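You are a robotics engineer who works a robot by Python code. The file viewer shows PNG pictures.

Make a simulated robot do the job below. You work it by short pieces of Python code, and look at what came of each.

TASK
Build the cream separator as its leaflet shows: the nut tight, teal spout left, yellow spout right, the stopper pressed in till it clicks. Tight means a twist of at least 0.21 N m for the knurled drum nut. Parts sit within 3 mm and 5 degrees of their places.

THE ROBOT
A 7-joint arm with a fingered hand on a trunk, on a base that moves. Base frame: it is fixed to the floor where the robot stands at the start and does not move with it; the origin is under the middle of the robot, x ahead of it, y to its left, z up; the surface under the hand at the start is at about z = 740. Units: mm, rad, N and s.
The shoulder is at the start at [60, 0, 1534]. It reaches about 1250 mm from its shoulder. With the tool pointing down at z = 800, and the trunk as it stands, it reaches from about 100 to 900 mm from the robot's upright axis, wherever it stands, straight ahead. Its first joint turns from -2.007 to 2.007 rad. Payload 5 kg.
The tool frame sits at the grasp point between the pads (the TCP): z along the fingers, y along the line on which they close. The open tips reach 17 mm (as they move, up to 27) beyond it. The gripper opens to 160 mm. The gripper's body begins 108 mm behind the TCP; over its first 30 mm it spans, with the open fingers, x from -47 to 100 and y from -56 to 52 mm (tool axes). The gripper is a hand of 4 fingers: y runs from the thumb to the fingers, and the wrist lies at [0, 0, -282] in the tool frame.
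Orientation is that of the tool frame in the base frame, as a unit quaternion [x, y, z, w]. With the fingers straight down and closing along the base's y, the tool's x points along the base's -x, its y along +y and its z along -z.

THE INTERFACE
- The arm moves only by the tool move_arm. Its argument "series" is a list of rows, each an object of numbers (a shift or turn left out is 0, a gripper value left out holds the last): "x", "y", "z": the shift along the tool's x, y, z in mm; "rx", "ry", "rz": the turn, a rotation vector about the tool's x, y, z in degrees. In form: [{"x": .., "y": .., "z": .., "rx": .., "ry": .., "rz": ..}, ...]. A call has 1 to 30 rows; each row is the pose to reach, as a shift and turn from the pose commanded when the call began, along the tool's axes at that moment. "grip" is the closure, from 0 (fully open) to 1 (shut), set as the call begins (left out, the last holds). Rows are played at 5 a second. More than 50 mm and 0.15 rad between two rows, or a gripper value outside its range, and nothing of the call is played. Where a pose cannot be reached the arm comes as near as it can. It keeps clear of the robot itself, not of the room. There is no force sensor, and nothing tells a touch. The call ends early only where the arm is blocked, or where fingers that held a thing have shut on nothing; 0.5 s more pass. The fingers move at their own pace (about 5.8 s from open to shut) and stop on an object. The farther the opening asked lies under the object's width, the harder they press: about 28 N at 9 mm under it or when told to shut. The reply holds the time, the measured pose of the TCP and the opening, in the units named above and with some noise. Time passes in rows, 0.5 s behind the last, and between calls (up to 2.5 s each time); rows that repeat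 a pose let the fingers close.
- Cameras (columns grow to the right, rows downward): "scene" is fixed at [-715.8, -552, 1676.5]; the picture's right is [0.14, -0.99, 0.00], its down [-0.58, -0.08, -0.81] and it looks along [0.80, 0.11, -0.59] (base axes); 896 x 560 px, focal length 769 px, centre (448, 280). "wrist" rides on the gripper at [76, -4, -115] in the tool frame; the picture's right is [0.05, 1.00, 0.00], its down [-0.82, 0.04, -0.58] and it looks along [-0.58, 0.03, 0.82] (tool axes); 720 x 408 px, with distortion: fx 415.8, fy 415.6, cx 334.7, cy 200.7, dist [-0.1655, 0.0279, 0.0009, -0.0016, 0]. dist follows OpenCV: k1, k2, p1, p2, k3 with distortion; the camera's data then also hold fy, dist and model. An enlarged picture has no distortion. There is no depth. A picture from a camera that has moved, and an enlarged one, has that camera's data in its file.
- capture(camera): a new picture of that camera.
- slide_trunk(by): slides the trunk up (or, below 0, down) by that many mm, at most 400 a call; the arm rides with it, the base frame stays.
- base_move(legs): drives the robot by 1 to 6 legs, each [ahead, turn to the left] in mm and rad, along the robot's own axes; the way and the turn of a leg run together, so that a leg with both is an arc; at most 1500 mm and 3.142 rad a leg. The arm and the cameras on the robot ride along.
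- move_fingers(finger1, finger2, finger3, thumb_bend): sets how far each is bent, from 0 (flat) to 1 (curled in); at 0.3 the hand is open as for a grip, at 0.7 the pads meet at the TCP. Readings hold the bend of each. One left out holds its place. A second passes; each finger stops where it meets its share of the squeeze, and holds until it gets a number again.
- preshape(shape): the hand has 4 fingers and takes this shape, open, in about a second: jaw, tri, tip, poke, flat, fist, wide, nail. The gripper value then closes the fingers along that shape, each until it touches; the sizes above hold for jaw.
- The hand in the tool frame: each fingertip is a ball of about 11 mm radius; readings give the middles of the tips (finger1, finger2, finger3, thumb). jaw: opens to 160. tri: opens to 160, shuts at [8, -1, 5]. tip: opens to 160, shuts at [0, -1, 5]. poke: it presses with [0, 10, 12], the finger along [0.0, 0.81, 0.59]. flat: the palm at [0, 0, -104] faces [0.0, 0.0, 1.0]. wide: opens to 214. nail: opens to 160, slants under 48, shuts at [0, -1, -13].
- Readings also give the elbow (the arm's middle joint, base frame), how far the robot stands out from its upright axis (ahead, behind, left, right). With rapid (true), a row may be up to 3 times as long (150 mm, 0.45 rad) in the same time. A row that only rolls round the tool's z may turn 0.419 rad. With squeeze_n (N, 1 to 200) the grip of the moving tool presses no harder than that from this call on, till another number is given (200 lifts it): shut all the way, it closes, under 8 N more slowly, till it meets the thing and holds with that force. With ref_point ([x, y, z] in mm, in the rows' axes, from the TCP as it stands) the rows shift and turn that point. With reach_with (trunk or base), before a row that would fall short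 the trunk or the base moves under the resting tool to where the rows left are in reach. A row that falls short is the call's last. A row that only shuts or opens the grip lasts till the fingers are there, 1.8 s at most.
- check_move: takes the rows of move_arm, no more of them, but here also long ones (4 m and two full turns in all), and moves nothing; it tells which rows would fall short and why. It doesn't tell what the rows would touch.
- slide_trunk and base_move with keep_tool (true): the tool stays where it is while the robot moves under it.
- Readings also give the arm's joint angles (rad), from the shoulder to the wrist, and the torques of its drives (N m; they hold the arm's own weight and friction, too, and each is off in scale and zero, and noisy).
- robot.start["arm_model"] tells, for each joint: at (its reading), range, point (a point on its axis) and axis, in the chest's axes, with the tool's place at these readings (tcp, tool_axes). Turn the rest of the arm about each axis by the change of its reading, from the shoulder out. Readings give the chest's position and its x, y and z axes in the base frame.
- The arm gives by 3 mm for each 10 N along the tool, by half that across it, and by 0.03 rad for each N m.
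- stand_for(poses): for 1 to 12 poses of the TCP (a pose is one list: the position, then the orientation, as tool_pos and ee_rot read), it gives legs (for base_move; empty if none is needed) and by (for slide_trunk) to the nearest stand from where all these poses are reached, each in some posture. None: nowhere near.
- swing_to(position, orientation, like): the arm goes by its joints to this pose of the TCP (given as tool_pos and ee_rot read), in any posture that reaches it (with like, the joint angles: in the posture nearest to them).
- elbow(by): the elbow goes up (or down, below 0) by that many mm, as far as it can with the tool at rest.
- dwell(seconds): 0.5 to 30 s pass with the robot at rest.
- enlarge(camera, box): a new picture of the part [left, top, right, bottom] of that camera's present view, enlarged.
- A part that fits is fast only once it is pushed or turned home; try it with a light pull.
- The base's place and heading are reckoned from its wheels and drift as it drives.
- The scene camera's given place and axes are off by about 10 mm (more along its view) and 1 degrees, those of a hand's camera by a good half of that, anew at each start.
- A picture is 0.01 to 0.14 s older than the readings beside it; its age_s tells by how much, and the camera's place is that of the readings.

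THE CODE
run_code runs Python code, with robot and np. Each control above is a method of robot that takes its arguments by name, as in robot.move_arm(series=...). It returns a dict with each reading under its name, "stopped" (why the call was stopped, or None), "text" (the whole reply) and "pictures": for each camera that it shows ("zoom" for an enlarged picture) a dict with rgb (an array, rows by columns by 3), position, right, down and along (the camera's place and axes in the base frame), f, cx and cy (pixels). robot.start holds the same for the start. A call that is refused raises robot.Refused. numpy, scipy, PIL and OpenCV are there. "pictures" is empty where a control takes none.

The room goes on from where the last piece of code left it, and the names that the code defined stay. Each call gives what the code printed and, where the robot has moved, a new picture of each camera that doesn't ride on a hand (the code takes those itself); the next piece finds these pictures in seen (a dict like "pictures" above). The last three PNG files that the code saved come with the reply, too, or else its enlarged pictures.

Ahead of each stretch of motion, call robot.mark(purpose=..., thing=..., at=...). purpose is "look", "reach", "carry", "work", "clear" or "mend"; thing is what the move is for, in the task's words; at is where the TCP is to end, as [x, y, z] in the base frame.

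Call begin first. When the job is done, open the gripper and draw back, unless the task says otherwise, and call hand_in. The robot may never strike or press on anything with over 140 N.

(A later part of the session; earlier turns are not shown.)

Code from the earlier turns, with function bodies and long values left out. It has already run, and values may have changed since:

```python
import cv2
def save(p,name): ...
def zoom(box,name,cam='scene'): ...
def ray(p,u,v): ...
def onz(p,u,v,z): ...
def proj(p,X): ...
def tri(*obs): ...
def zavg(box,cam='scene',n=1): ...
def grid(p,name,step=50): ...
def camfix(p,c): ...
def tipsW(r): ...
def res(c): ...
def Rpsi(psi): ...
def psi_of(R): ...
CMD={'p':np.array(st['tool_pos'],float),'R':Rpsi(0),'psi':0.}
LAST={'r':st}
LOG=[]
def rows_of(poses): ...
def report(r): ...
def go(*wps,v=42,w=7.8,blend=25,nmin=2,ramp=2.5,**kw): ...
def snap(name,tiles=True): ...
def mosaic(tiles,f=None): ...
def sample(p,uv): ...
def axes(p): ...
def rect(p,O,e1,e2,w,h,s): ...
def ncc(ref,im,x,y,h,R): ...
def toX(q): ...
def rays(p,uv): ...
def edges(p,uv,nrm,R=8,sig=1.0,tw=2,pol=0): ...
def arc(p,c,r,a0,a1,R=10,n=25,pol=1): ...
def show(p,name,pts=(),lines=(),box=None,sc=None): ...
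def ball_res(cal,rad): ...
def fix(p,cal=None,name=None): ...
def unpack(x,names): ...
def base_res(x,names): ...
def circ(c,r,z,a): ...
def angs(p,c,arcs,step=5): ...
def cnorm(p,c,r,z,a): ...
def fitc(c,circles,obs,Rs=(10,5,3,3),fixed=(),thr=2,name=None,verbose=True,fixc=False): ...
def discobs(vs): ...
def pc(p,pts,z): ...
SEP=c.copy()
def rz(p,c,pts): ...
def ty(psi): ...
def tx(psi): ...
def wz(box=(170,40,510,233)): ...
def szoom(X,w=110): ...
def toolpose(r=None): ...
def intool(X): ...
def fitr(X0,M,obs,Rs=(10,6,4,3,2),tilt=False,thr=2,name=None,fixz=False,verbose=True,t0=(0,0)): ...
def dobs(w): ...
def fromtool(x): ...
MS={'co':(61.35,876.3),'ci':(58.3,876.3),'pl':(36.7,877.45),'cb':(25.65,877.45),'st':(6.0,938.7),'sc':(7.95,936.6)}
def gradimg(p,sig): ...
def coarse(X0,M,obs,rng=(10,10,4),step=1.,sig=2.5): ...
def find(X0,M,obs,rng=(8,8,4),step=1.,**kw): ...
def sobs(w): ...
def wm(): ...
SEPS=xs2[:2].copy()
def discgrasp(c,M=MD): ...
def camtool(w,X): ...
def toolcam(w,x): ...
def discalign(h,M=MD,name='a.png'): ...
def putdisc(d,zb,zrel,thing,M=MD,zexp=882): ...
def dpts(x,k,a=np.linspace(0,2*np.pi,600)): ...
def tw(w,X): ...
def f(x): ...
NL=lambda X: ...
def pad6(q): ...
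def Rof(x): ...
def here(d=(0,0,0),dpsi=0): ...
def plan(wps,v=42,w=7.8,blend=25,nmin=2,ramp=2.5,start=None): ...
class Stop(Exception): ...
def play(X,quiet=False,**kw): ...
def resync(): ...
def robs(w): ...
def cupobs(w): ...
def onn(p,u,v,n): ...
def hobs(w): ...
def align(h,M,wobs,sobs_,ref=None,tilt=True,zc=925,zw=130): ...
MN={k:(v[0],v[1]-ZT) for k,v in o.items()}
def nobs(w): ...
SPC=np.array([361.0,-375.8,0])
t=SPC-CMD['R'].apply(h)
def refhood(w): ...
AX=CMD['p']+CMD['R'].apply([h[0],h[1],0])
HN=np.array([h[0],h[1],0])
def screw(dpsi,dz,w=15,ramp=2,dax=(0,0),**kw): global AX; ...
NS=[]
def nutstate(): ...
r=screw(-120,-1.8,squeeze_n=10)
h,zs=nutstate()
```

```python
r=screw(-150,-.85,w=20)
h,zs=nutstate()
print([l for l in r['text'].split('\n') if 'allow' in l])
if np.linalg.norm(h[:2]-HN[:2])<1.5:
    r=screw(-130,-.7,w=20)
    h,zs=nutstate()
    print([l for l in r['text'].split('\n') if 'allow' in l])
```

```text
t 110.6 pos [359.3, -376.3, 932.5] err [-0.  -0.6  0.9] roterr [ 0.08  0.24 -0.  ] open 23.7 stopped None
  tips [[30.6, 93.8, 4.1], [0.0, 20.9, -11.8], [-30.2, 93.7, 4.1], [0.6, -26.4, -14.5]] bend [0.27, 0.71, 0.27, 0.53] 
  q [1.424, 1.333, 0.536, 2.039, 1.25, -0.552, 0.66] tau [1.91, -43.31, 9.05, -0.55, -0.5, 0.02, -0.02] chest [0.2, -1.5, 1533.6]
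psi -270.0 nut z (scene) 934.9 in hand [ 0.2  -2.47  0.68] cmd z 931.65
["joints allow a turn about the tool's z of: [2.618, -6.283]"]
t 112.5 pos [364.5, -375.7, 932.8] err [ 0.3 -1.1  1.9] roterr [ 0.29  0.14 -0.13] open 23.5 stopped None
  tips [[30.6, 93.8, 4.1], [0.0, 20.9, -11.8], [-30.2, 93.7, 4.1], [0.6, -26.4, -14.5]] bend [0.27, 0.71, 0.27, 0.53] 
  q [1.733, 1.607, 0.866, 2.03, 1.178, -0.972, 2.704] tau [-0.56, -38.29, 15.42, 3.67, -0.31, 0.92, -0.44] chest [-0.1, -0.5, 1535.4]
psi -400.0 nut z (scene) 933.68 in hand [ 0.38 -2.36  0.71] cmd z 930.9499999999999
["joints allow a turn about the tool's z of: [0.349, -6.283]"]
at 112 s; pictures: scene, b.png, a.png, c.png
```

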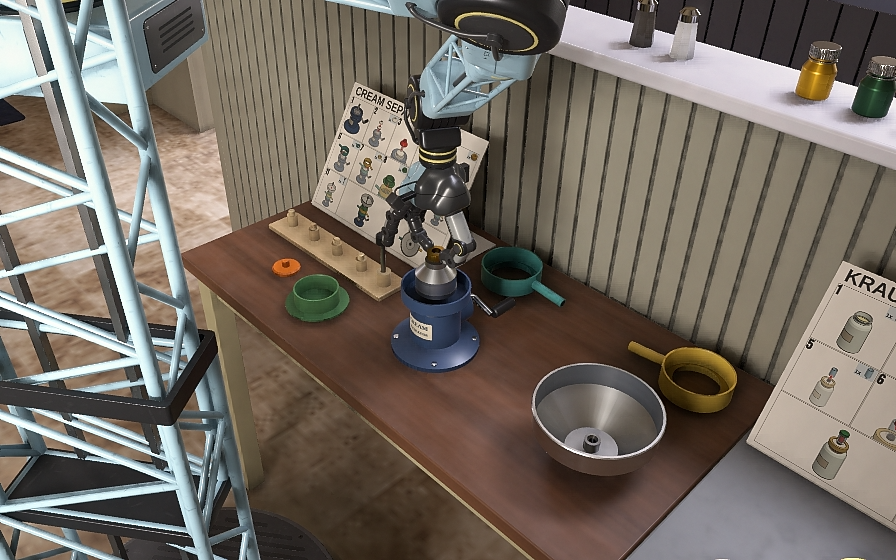

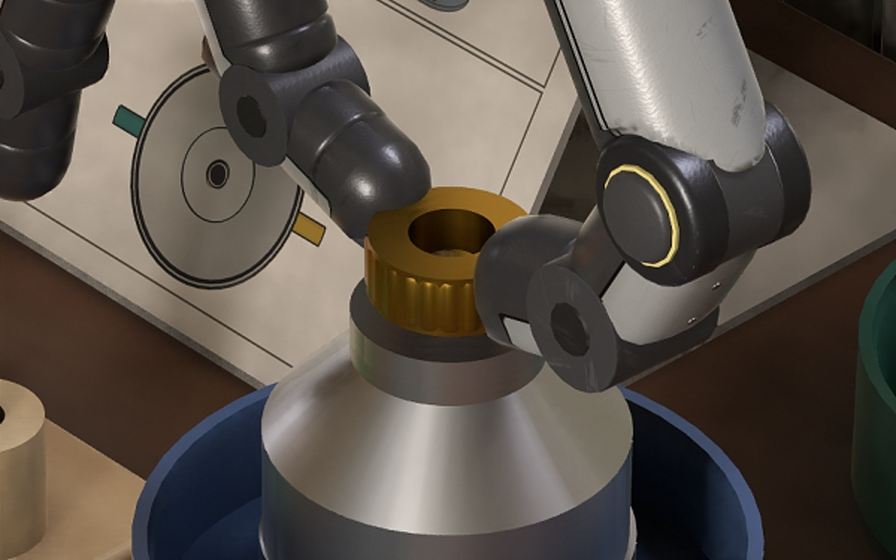

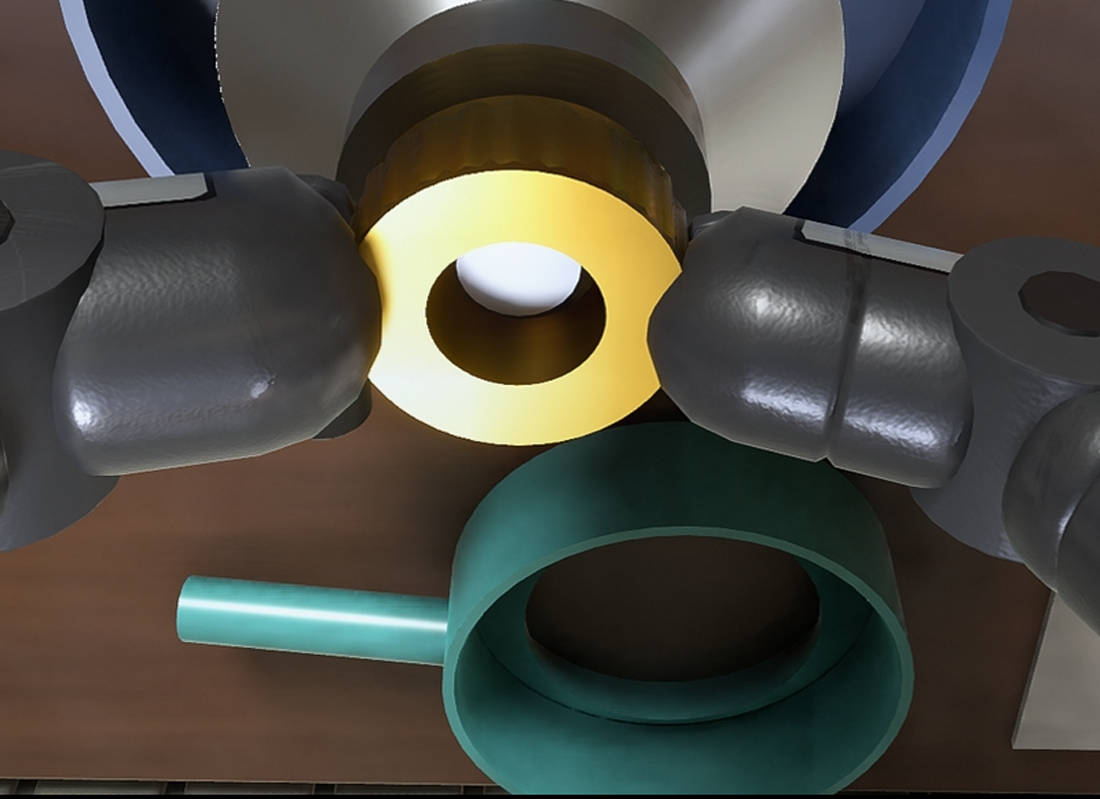

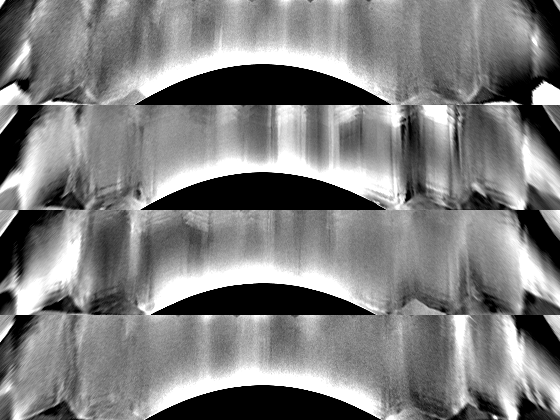

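```python
snap('t1')
def unwind(psi,dz,hn,pre=3,**kw):
    global HN
    X=plan([np.r_[CMD['p']+[0,0,dz],psi]],w=23,ramp=2);u=(X[:,3]-CMD['psi'])/(psi-CMD['psi'])
    for x,k in zip(X,u): x[:2]=(AX-Rpsi(x[3]).apply(HN+(np.array(hn)-HN)*k))[:2]
    HN=np.array(hn,float)
    return play(np.vstack([[here()]*pre,X]) if pre else X,**kw)
r=unwind(20,-.3,[.3,-1.3,0],grip=.72)
w=wm();x=find(toolcam(w,[0,-1,0]),MN,nobs(w),rng=(5,5,3));h=camtool(w,x[:3]);print(h);show(w,'a.png')
```

```text
t 118.8 pos [363.5, -376.5, 932.2] err [ 1.7 -1.5  1.6] roterr [0.23 0.04 0.62] open 46.9 stopped None
  tips [[29.4, 125.3, -15.2], [-0.2, 33.0, -12.7], [-30.0, 125.6, -15.7], [-0.6, -35.3, -13.7]] bend [0.01, 0.63, 0.01, 0.46] 
  q [0.838, 1.197, -0.059, 2.033, -0.576, -0.105, -2.215] tau [1.42, -43.94, -0.19, 0.23, 0.0, 0.31, -0.31] chest [0.3, -0.3, 1534.9]
fit [ 361.91 -377.15  931.93    0.      0.  ] in 1.0 212 tool [ 1.72 -0.05  0.27]
[-0.1947 -1.445  -0.0763]
at 119 s; pictures: scene, a.png
```

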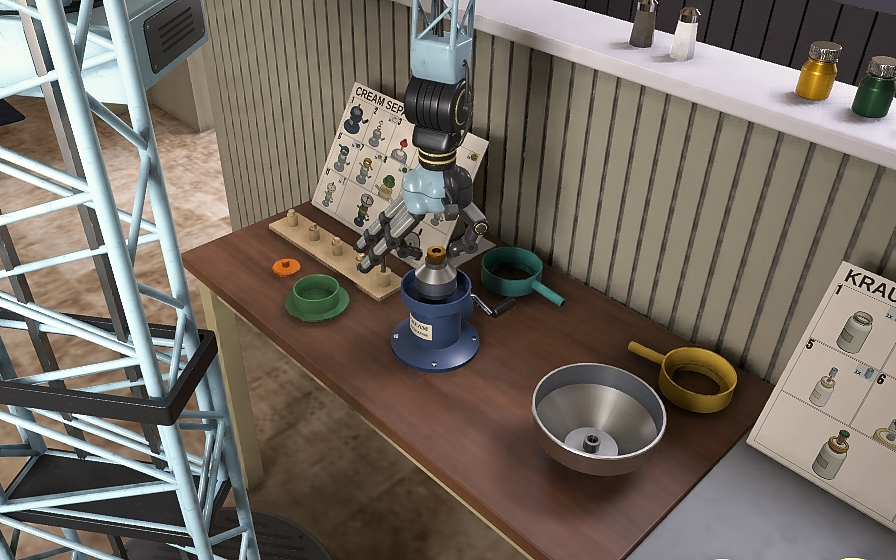

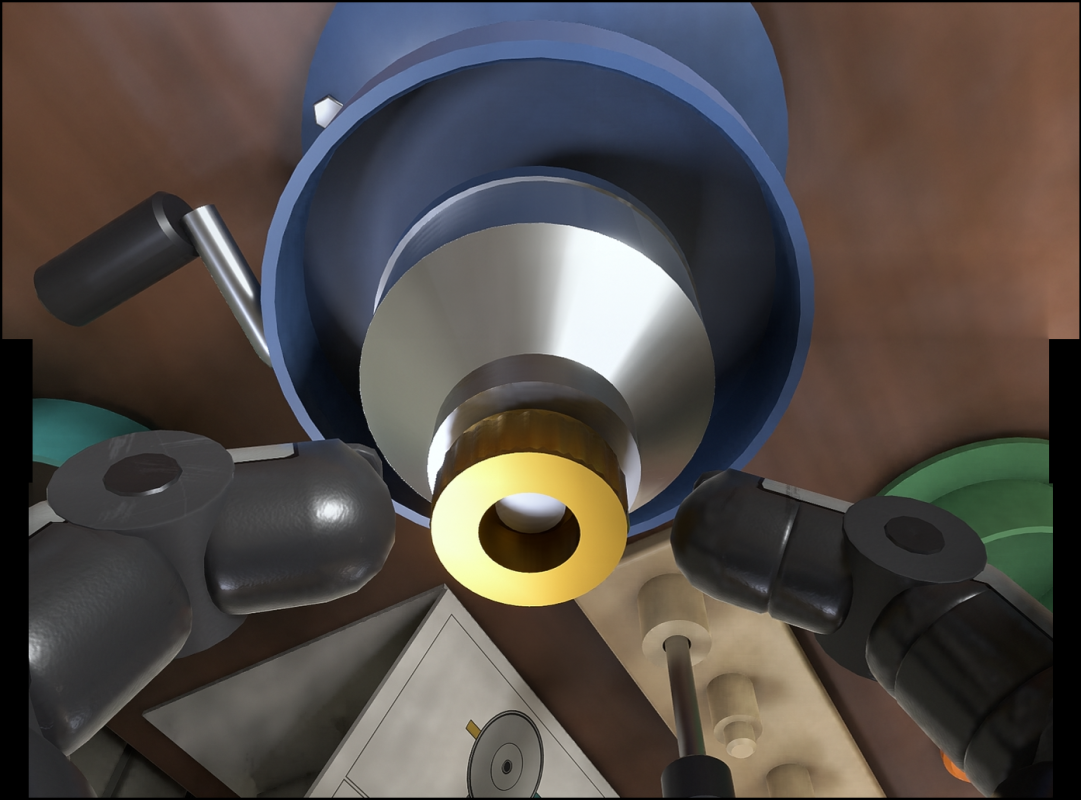

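```python
r=play(np.array([here([0,0,-.4])]*3),grip=1,squeeze_n=10,quiet=True)
h,zs=nutstate()
r=screw(-400,-2.2,w=21,dax=(-.3,0))
h,zs=nutstate()
```

```text
psi 20.0 nut z (scene) 933.68 in hand [-0.22 -1.72 -0.71] cmd z 930.25
t 125.6 pos [363.1, -376.3, 929.0] err [ 0.7 -1.1  1. ] roterr [ 0.23 -0.04 -0.04] open 24.1 stopped None
  tips [[30.2, 95.7, 4.0], [-0.5, 22.1, -11.7], [-29.3, 93.7, 4.1], [0.1, -25.3, -15.4]] bend [0.26, 0.7, 0.27, 0.53] 
  q [1.707, 1.587, 0.827, 2.023, 1.176, -0.923, 2.375] tau [1.72, -42.7, 15.92, 1.43, -1.17, -0.11, -0.29] chest [-0.9, -1.5, 1539.8]
psi -380.0 nut z (scene) 931.56 in hand [-0.55 -1.53 -0.1 ] cmd z 928.05
at 126 s; pictures: scene, b.png, a.png, c.png
```

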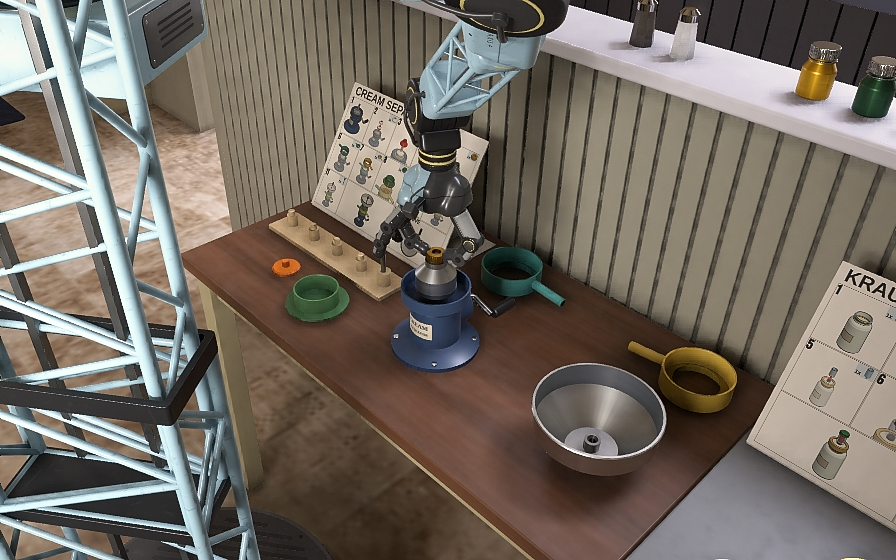

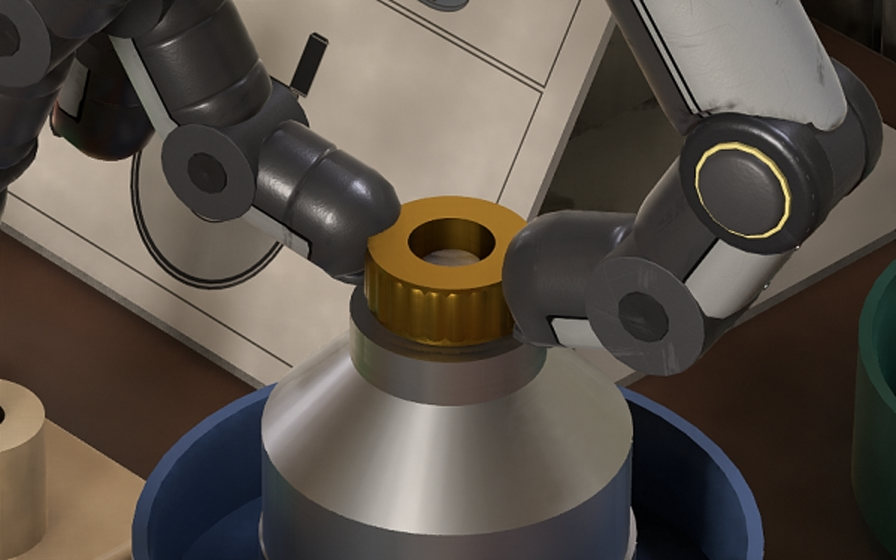

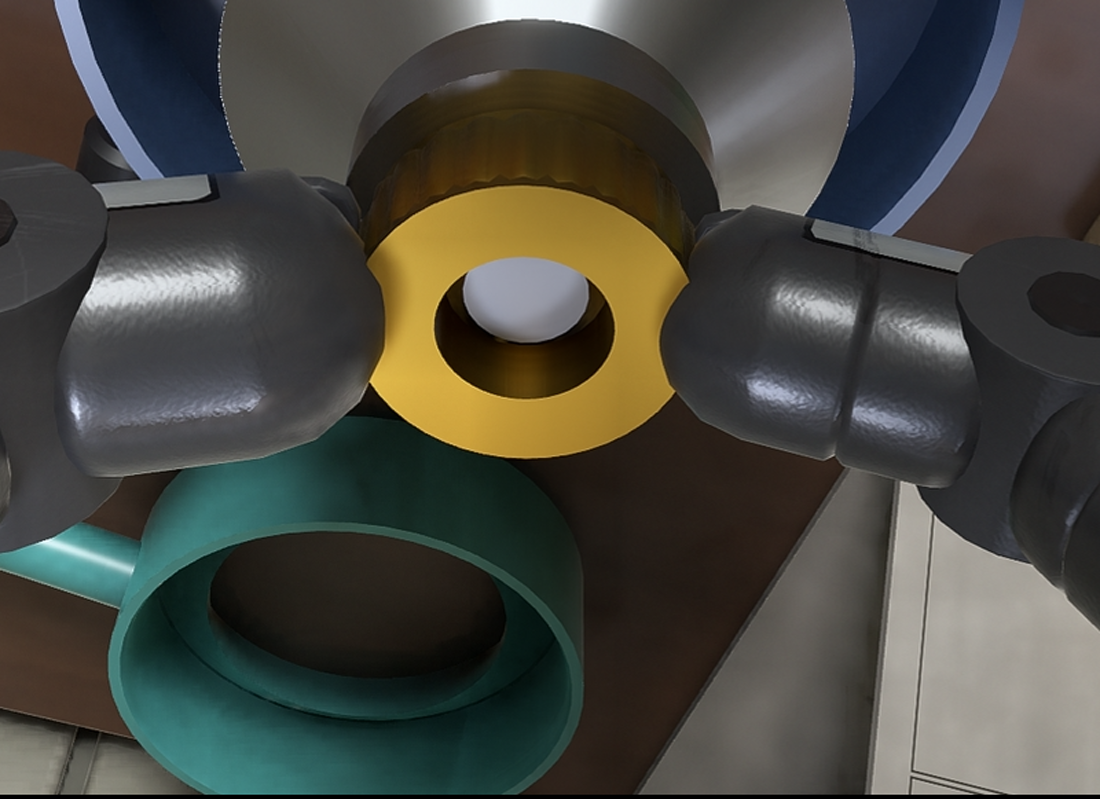

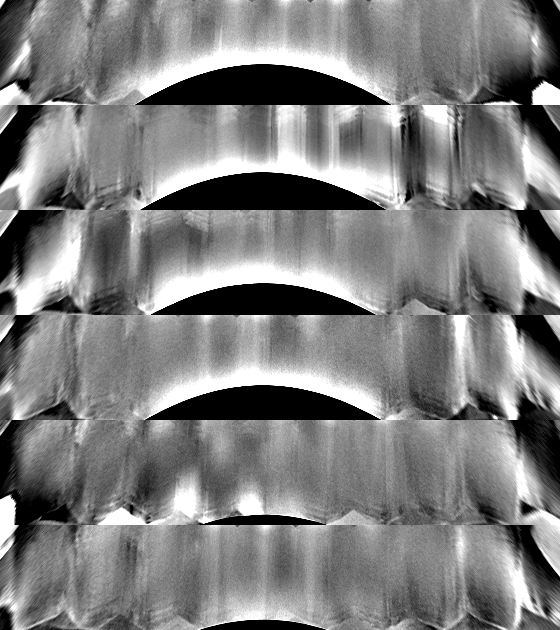

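```python
r=unwind(-350,16,[.1,-1.0,0],pre=2,grip=.7,quiet=True)
r=robot.preshape(shape='tip');LAST['r']=r
r=unwind(50,0,[0,-.7,0],pre=0,grip=.74)
w=wm();x=find(toolcam(w,[0,-1,16]),MN,nobs(w),rng=(5,5,3));h=camtool(w,x[:3]);print(h);show(w,'a.png');save(szoom(np.r_[SEP,935],100),'b.png')
```

```text
Traceback (most recent call last):
  File "code58", line 1, in <module>
    r=unwind(-350,16,[.1,-1.0,0],pre=2,grip=.7,quiet=True)
  File "code56", line 7, in unwind
    return play(np.vstack([[here()]*pre,X]) if pre else X,**kw)
  File "code37", line 26, in play
    r=robot.move_arm(series=rows_of([(x[:3],Rof(x)) for x in Y]),**kw)
Refused: row 3 steps farther than a row can; nothing moved
at 126 s; pictures: scene
```

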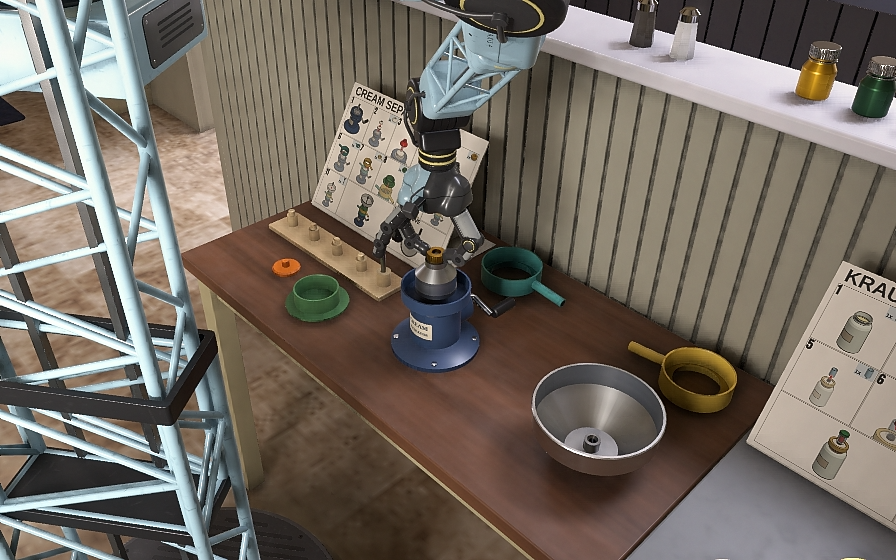

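```python
r=unwind(-365,16,[.1,-1.0,0],pre=2,grip=.7,quiet=True)
r=robot.preshape(shape='tip');LAST['r']=r
r=unwind(50,0,[0,-.7,0],pre=0,grip=.74)
w=wm();x=find(toolcam(w,[0,-1,16]),MN,nobs(w),rng=(5,5,3));h=camtool(w,x[:3]);print(h);show(w,'a.png');save(szoom(np.r_[SEP,935],100),'b.png')
```

```text
t 133.7 pos [360.3, -376.4, 945.2] err [-0.9 -0.5  1.2] roterr [0.06 0.15 0.31] open 42.8 stopped None
  tips [[29.7, 123.8, -15.2], [-0.4, 30.4, 6.3], [-28.8, 124.5, -14.3], [0.4, -34.1, 4.1]] bend [0.01, 0.6, 0.01, 0.59] 
  q [0.813, 1.185, -0.084, 2.044, -0.754, -0.113, -2.543] tau [0.87, -43.12, -0.06, 0.14, -0.05, 0.29, -0.37] chest [-0.5, 0.0, 1540.0]
fit [ 362.17 -375.61  931.03    0.      0.  ] in 0.99 211 tool [-1.82 -0.97 14.16]
[-0.9896 -1.4331 15.494 ]
at 134 s; pictures: scene, a.png, b.png
```

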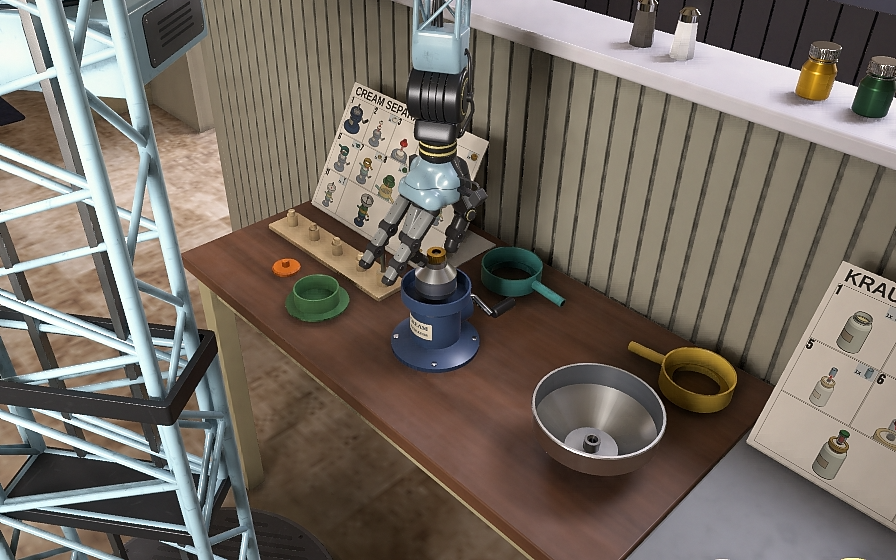

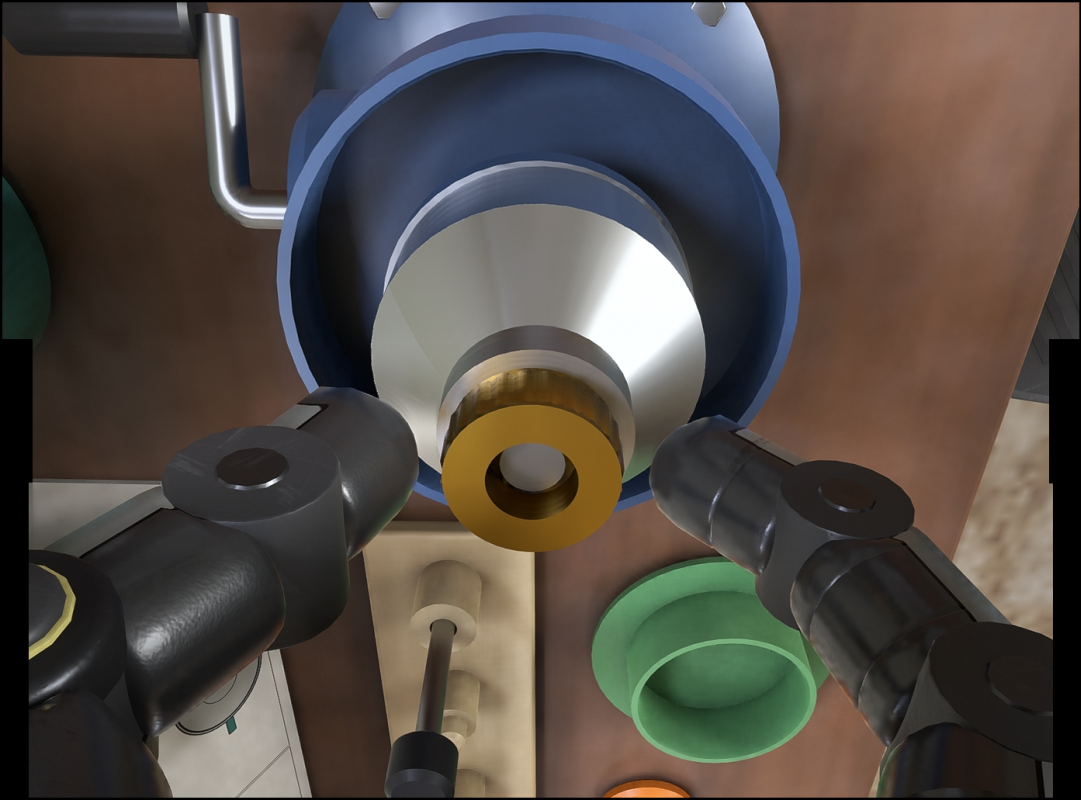

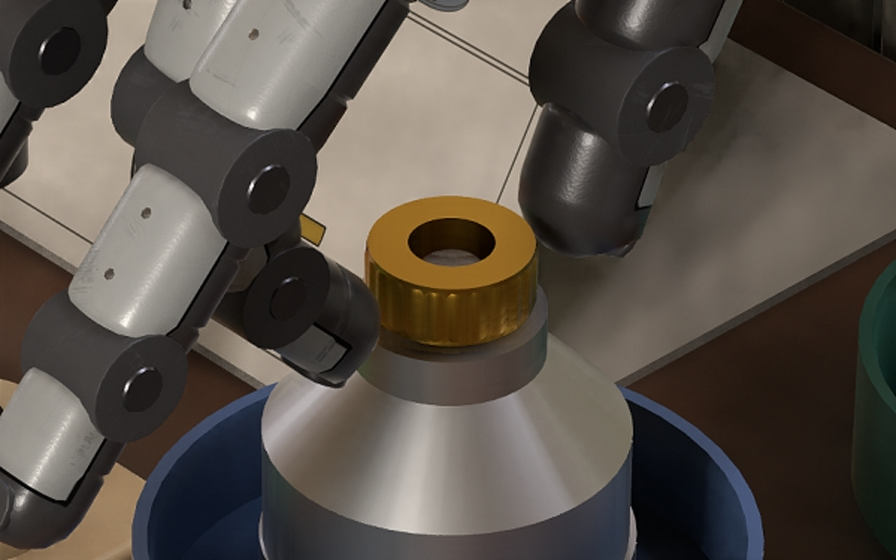

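```python
d=CMD['R'].apply([-.7,-.4,0]);AX=AX+d
r=play(np.array([here(d+[0,0,.2])]*3),grip=1,squeeze_n=20)
h,zs=nutstate()
r=screw(-240,-1.3,w=19)
h,zs=nutstate()
```

```text
t 136.2 pos [362.3, -377.3, 945.0] err [ 0.4 -1.7  0.8] roterr [0.16 0.2  0.05] open 28.2 stopped None
  tips [[30.5, 98.4, 3.8], [-0.1, 22.7, 4.8], [-30.2, 98.7, 3.4], [-0.8, -25.1, 2.9]] bend [0.24, 0.64, 0.23, 0.63] 
  q [0.815, 1.185, -0.08, 2.042, -0.754, -0.11, -2.541] tau [1.41, -46.14, -0.82, -0.53, -0.06, 0.24, -0.27] chest [-0.2, -0.1, 1539.9]
psi 50.0 nut z (scene) 931.55 in hand [-0.33 -0.46 14.99] cmd z 944.25
code54:19: RuntimeWarning: invalid value encountered in divide
  def nrm(s): g=s.astype(np.float32).sum(2);g=g/cv2.GaussianBlur(g,(0,0),25);return np.clip((g-1)*400+128,0,255).astype(np.uint8)
code54:19: RuntimeWarning: invalid value encountered in cast
  def nrm(s): g=s.astype(np.float32).sum(2);g=g/cv2.GaussianBlur(g,(0,0),25);return np.clip((g-1)*400+128,0,255).astype(np.uint8)
t 139.5 pos [361.7, -377.6, 944.0] err [-0.6 -0.9  1. ] roterr [ 0.03  0.34 -0.33] open 27.6 stopped None
  tips [[30.5, 98.4, 3.8], [0.2, 22.2, 5.1], [-30.2, 98.7, 3.4], [-0.3, -24.7, 3.8]] bend [0.24, 0.64, 0.23, 0.63] 
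  q [1.178, 1.222, 0.291, 2.04, 1.22, -0.295, -0.529] tau [-0.42, -45.8, 7.74, -1.89, -0.3, 0.56, -0.4] chest [0.0, -0.1, 1540.0]
psi -190.0 nut z (scene) 930.22 in hand [-0.62 -0.79 15.03] cmd z 942.95
at 139 s; pictures: scene, b.png, a.png, c.png
```

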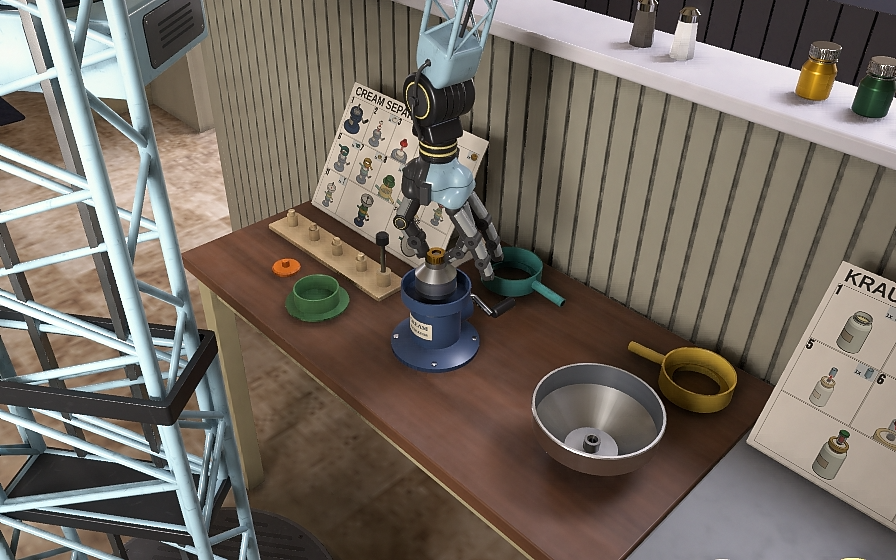

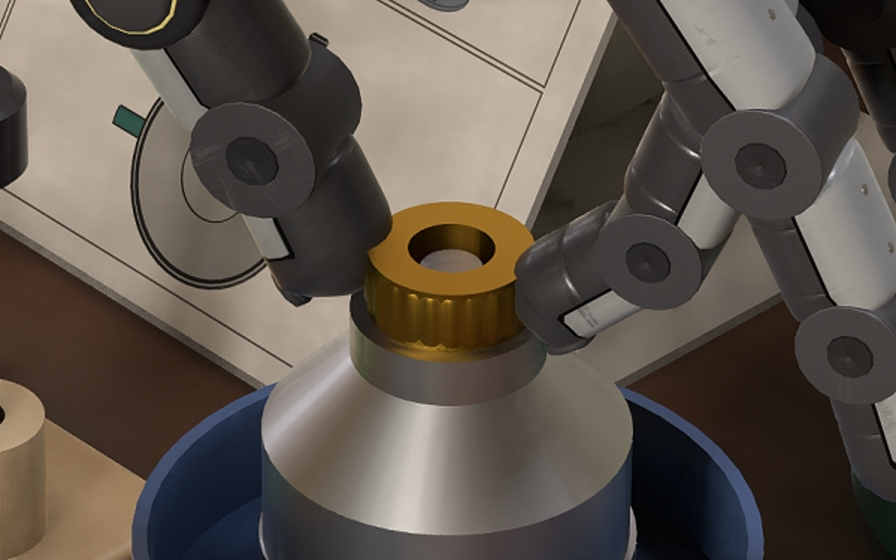

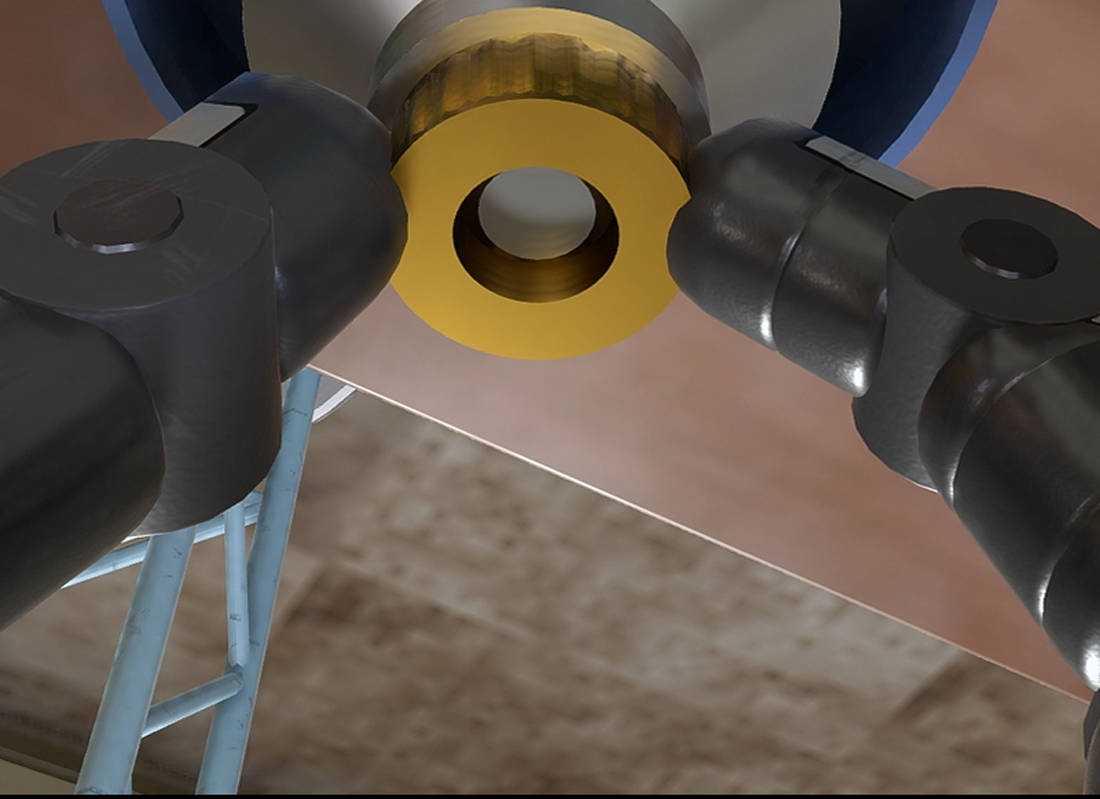

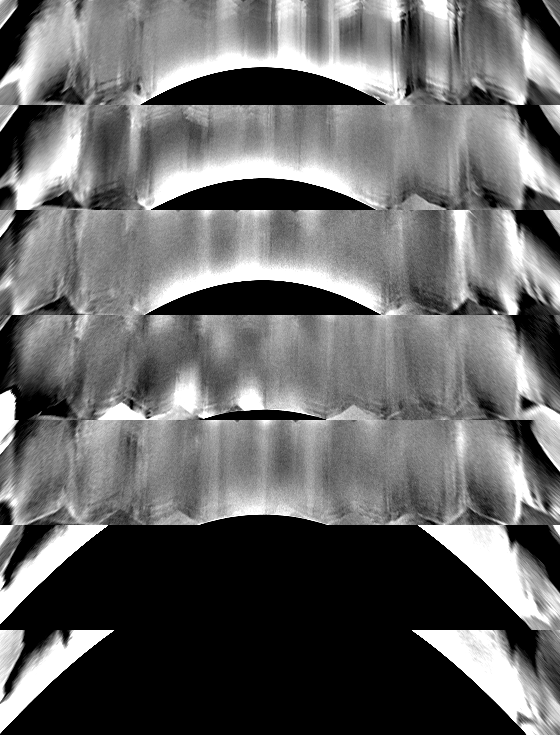

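```python
KS=[]
def knurl():
    w=wm();x=find(toolcam(w,h),MN,nobs(w),rng=(3,3,2),verbose=False);hh=camtool(w,x[:3])
    a=np.radians(np.arange(-60,60,.125));zz=np.arange(-1.5,14,.1)
    X=np.stack([hh[0]+16.1*np.cos(a)[None]+0*zz[:,None],hh[1]+16.1*np.sin(a)[None]+0*zz[:,None],hh[2]-zz[:,None]+0*a[None]],-1)
    z_=fix(zavg([270,135,390,203],'wrist',4));KS.append(sample(z_,proj(z_,tw(z_,X.reshape(-1,3))).reshape(*X.shape[:2],2)))
    im=np.clip(np.vstack(KS[-5:])*1.8,0,255).astype(np.uint8);im[::2,480]=[0,255,255];save({'rgb':im},'c.png')
knurl()
print('j7 zero',np.mean([l[1]['joint torques'][6] for l in LOG[:40]]),np.std([l[1]['joint torques'][6] for l in LOG[:40]]))
r=screw(-45,-.25,w=8)
h,zs=nutstate();knurl()
```

```text
j7 zero -0.31625000000000003 0.05346435728595266
t 141.4 pos [361.2, -377.5, 943.9] err [-0.7 -1.1  1.2] roterr [0.   0.26 0.13] open 27.5 stopped None
  tips [[30.5, 98.4, 3.8], [0.2, 22.2, 5.1], [-30.2, 98.7, 3.4], [-0.3, -24.7, 3.8]] bend [0.24, 0.64, 0.23, 0.63] 
  q [1.354, 1.29, 0.471, 2.04, 1.269, -0.478, 0.082] tau [1.05, -45.24, 8.13, 0.02, -0.12, -0.45, -0.4] chest [0.4, -0.7, 1539.2]
psi -235.0 nut z (scene) 929.98 in hand [-0.35 -0.88 15.06] cmd z 942.7
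at 141 s; pictures: scene, b.png, a.png, c.png
```

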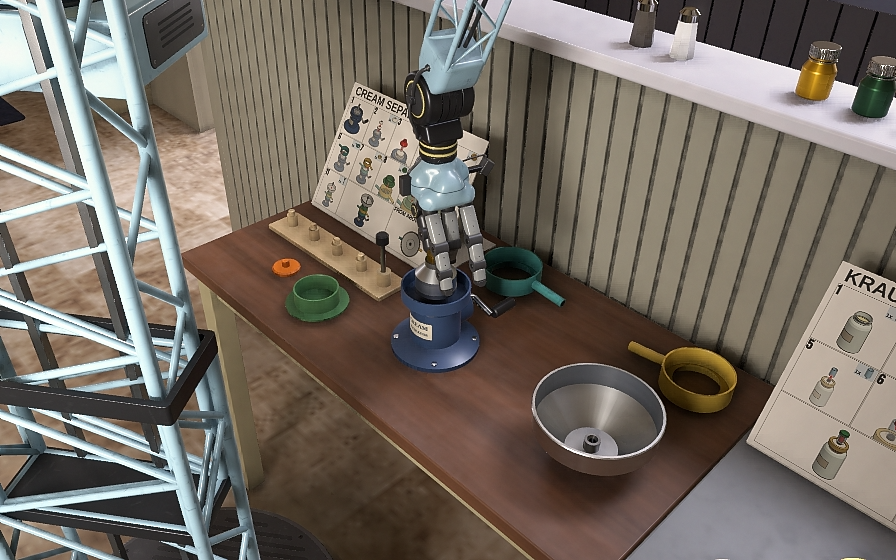

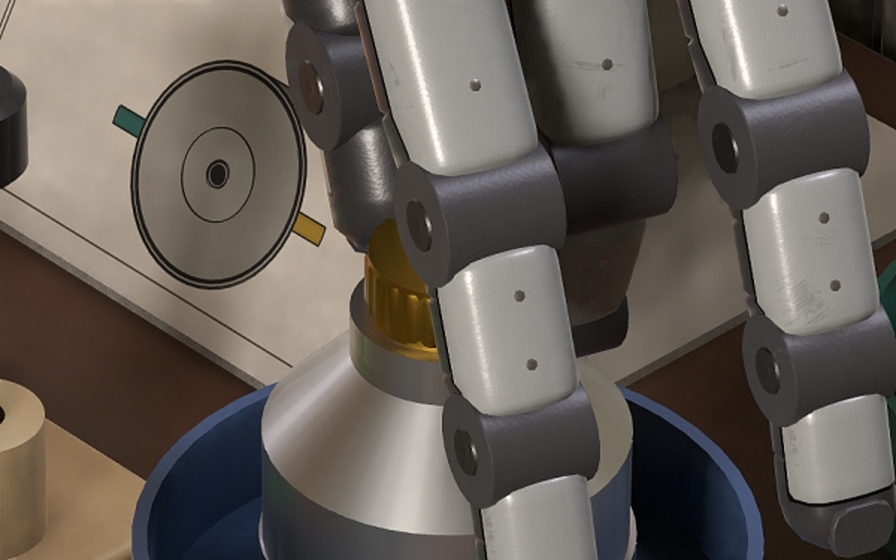

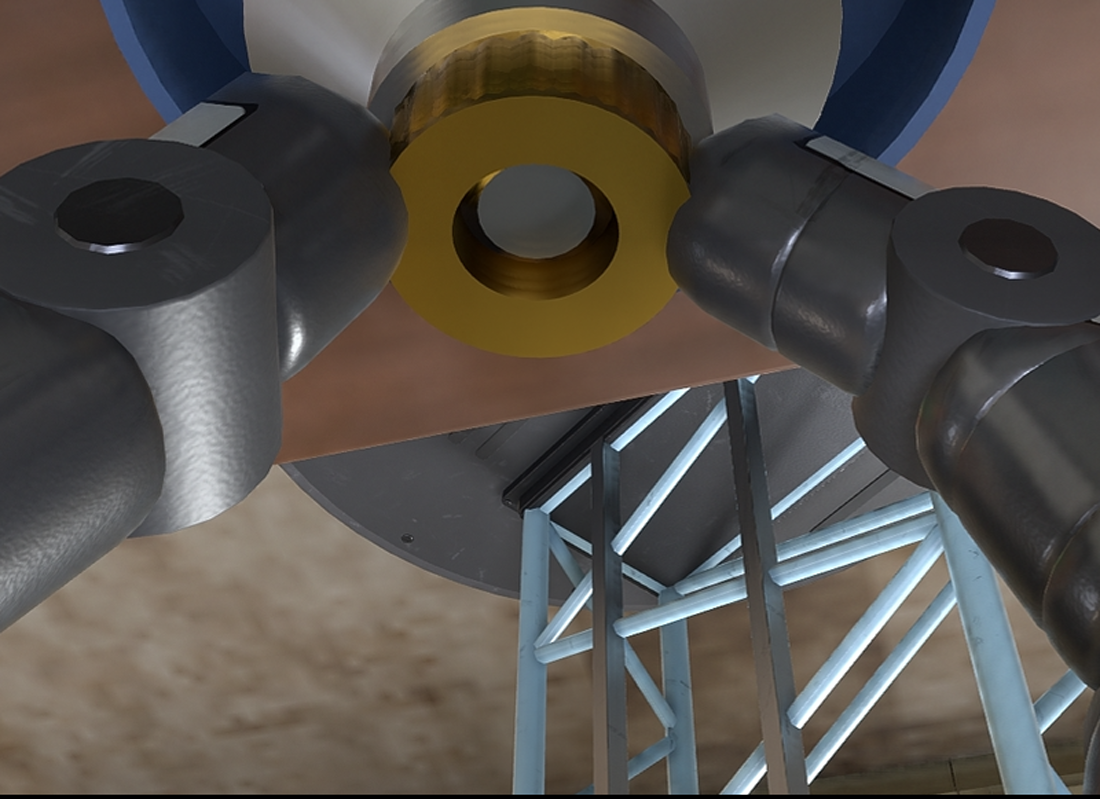

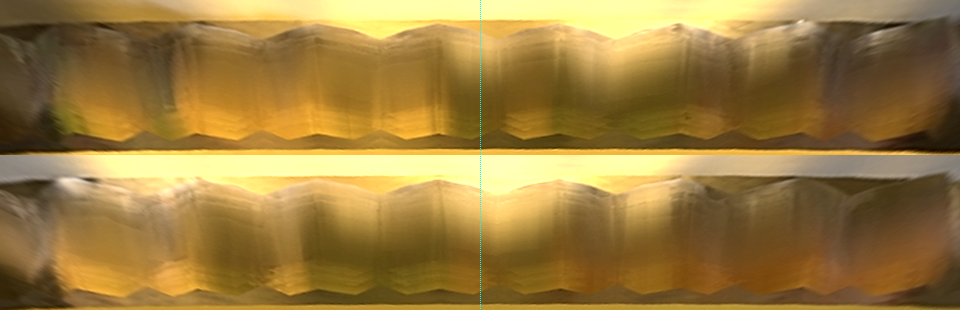

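```python
for i in range(3):
    r=screw(-22,-.1,w=6)
    h,zs=nutstate();knurl()
    if r['joint torques'][6]>-.316+.16: break
```

```text
t 142.9 pos [361.2, -377.3, 943.8] err [-0.6 -1.1  1.2] roterr [0.07 0.09 0.49] open 27.6 stopped None
  tips [[30.5, 98.4, 3.8], [0.0, 23.4, 6.0], [-30.2, 98.7, 3.4], [-0.3, -24.7, 3.8]] bend [0.24, 0.64, 0.23, 0.63] 
  q [1.421, 1.325, 0.538, 2.042, 1.265, -0.55, 0.417] tau [1.63, -45.02, 10.93, 0.23, -0.31, -0.32, -0.35] chest [0.6, -0.7, 1538.7]
psi -257.0 nut z (scene) 928.09 in hand [-0.45 -0.68 15.23] cmd z 942.6
t 144.3 pos [361.6, -377.6, 943.9] err [-0.2 -1.7  1.4] roterr [0.35 0.3  0.81] open 27.4 stopped None
  tips [[30.5, 98.4, 3.8], [0.0, 23.4, 6.0], [-30.2, 98.7, 3.4], [-0.5, -25.1, 4.0]] bend [0.24, 0.64, 0.23, 0.63] 
  q [1.478, 1.358, 0.599, 2.04, 1.269, -0.618, 0.749] tau [1.59, -42.8, 11.47, 1.85, 0.25, 0.56, -0.13] chest [0.5, 0.4, 1539.7]
psi -279.0 nut z (scene) 935.66 in hand [-0.7  -0.49 15.58] cmd z 942.5
at 144 s; pictures: scene, b.png, a.png, c.png
```

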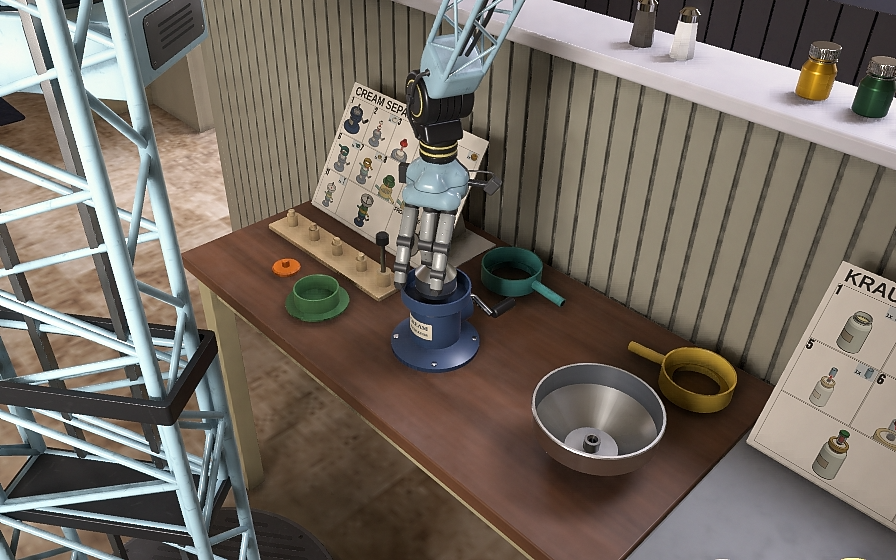

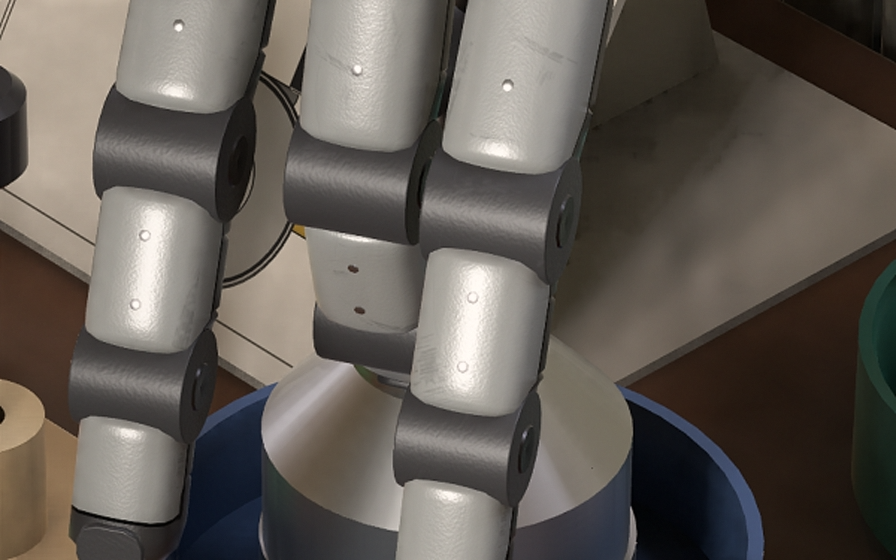

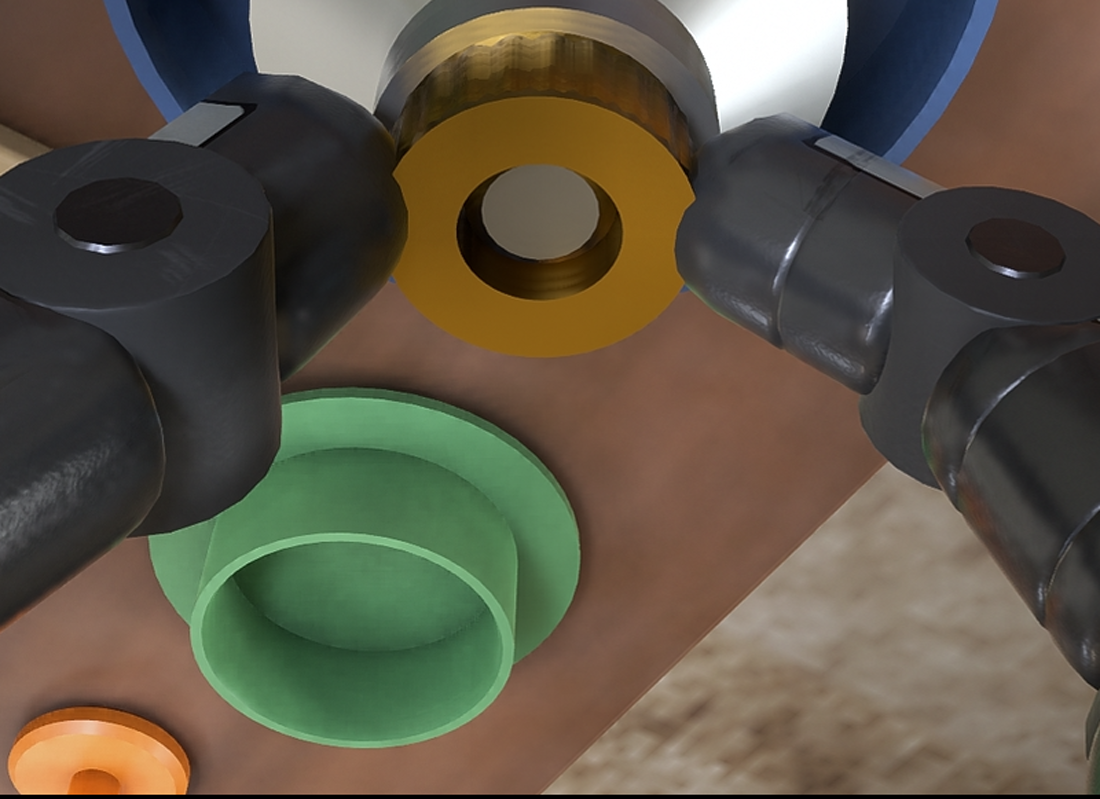

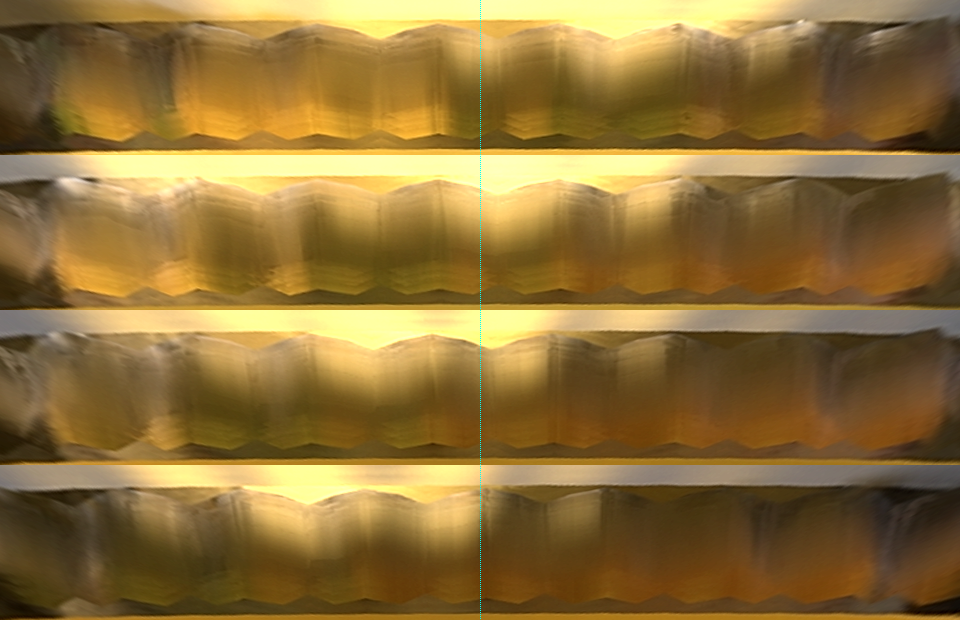

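```python
r=play(np.array([here()]),grip=1,squeeze_n=200)
knurl()
r=screw(-12,-.05,w=6)
h,zs=nutstate();knurl()
```

```text
t 144.8 pos [361.6, -377.8, 943.9] err [-0.2 -1.9  1.4] roterr [0.35 0.3  0.72] open 27.2 stopped None
  tips [[29.8, 96.8, 4.1], [0.0, 23.4, 6.0], [-30.8, 95.9, 3.8], [0.9, -25.7, 4.4]] bend [0.26, 0.64, 0.26, 0.63] 
  q [1.478, 1.358, 0.599, 2.04, 1.269, -0.618, 0.749] tau [0.77, -41.68, 10.92, 2.1, 0.34, 0.3, -0.14] chest [0.5, 0.3, 1539.6]
t 145.6 pos [361.4, -378.6, 943.5] err [-0.4 -2.8  1. ] roterr [ 0.16 -0.03  0.32] open 26.7 stopped None
  tips [[30.2, 95.2, 4.9], [0.0, 23.4, 6.0], [-29.6, 94.6, 3.6], [0.5, -24.5, 3.0]] bend [0.27, 0.64, 0.27, 0.63] 
  q [1.518, 1.384, 0.635, 2.04, 1.255, -0.661, 0.942] tau [-2.1, -39.93, 12.95, 5.01, 0.76, 1.08, -0.45] chest [0.0, -1.2, 1538.2]
psi -291.0 nut z (scene) 929.8 in hand [-2.91 -0.55 15.28] cmd z 942.45
at 146 s; pictures: scene, b.png, a.png, c.png
```

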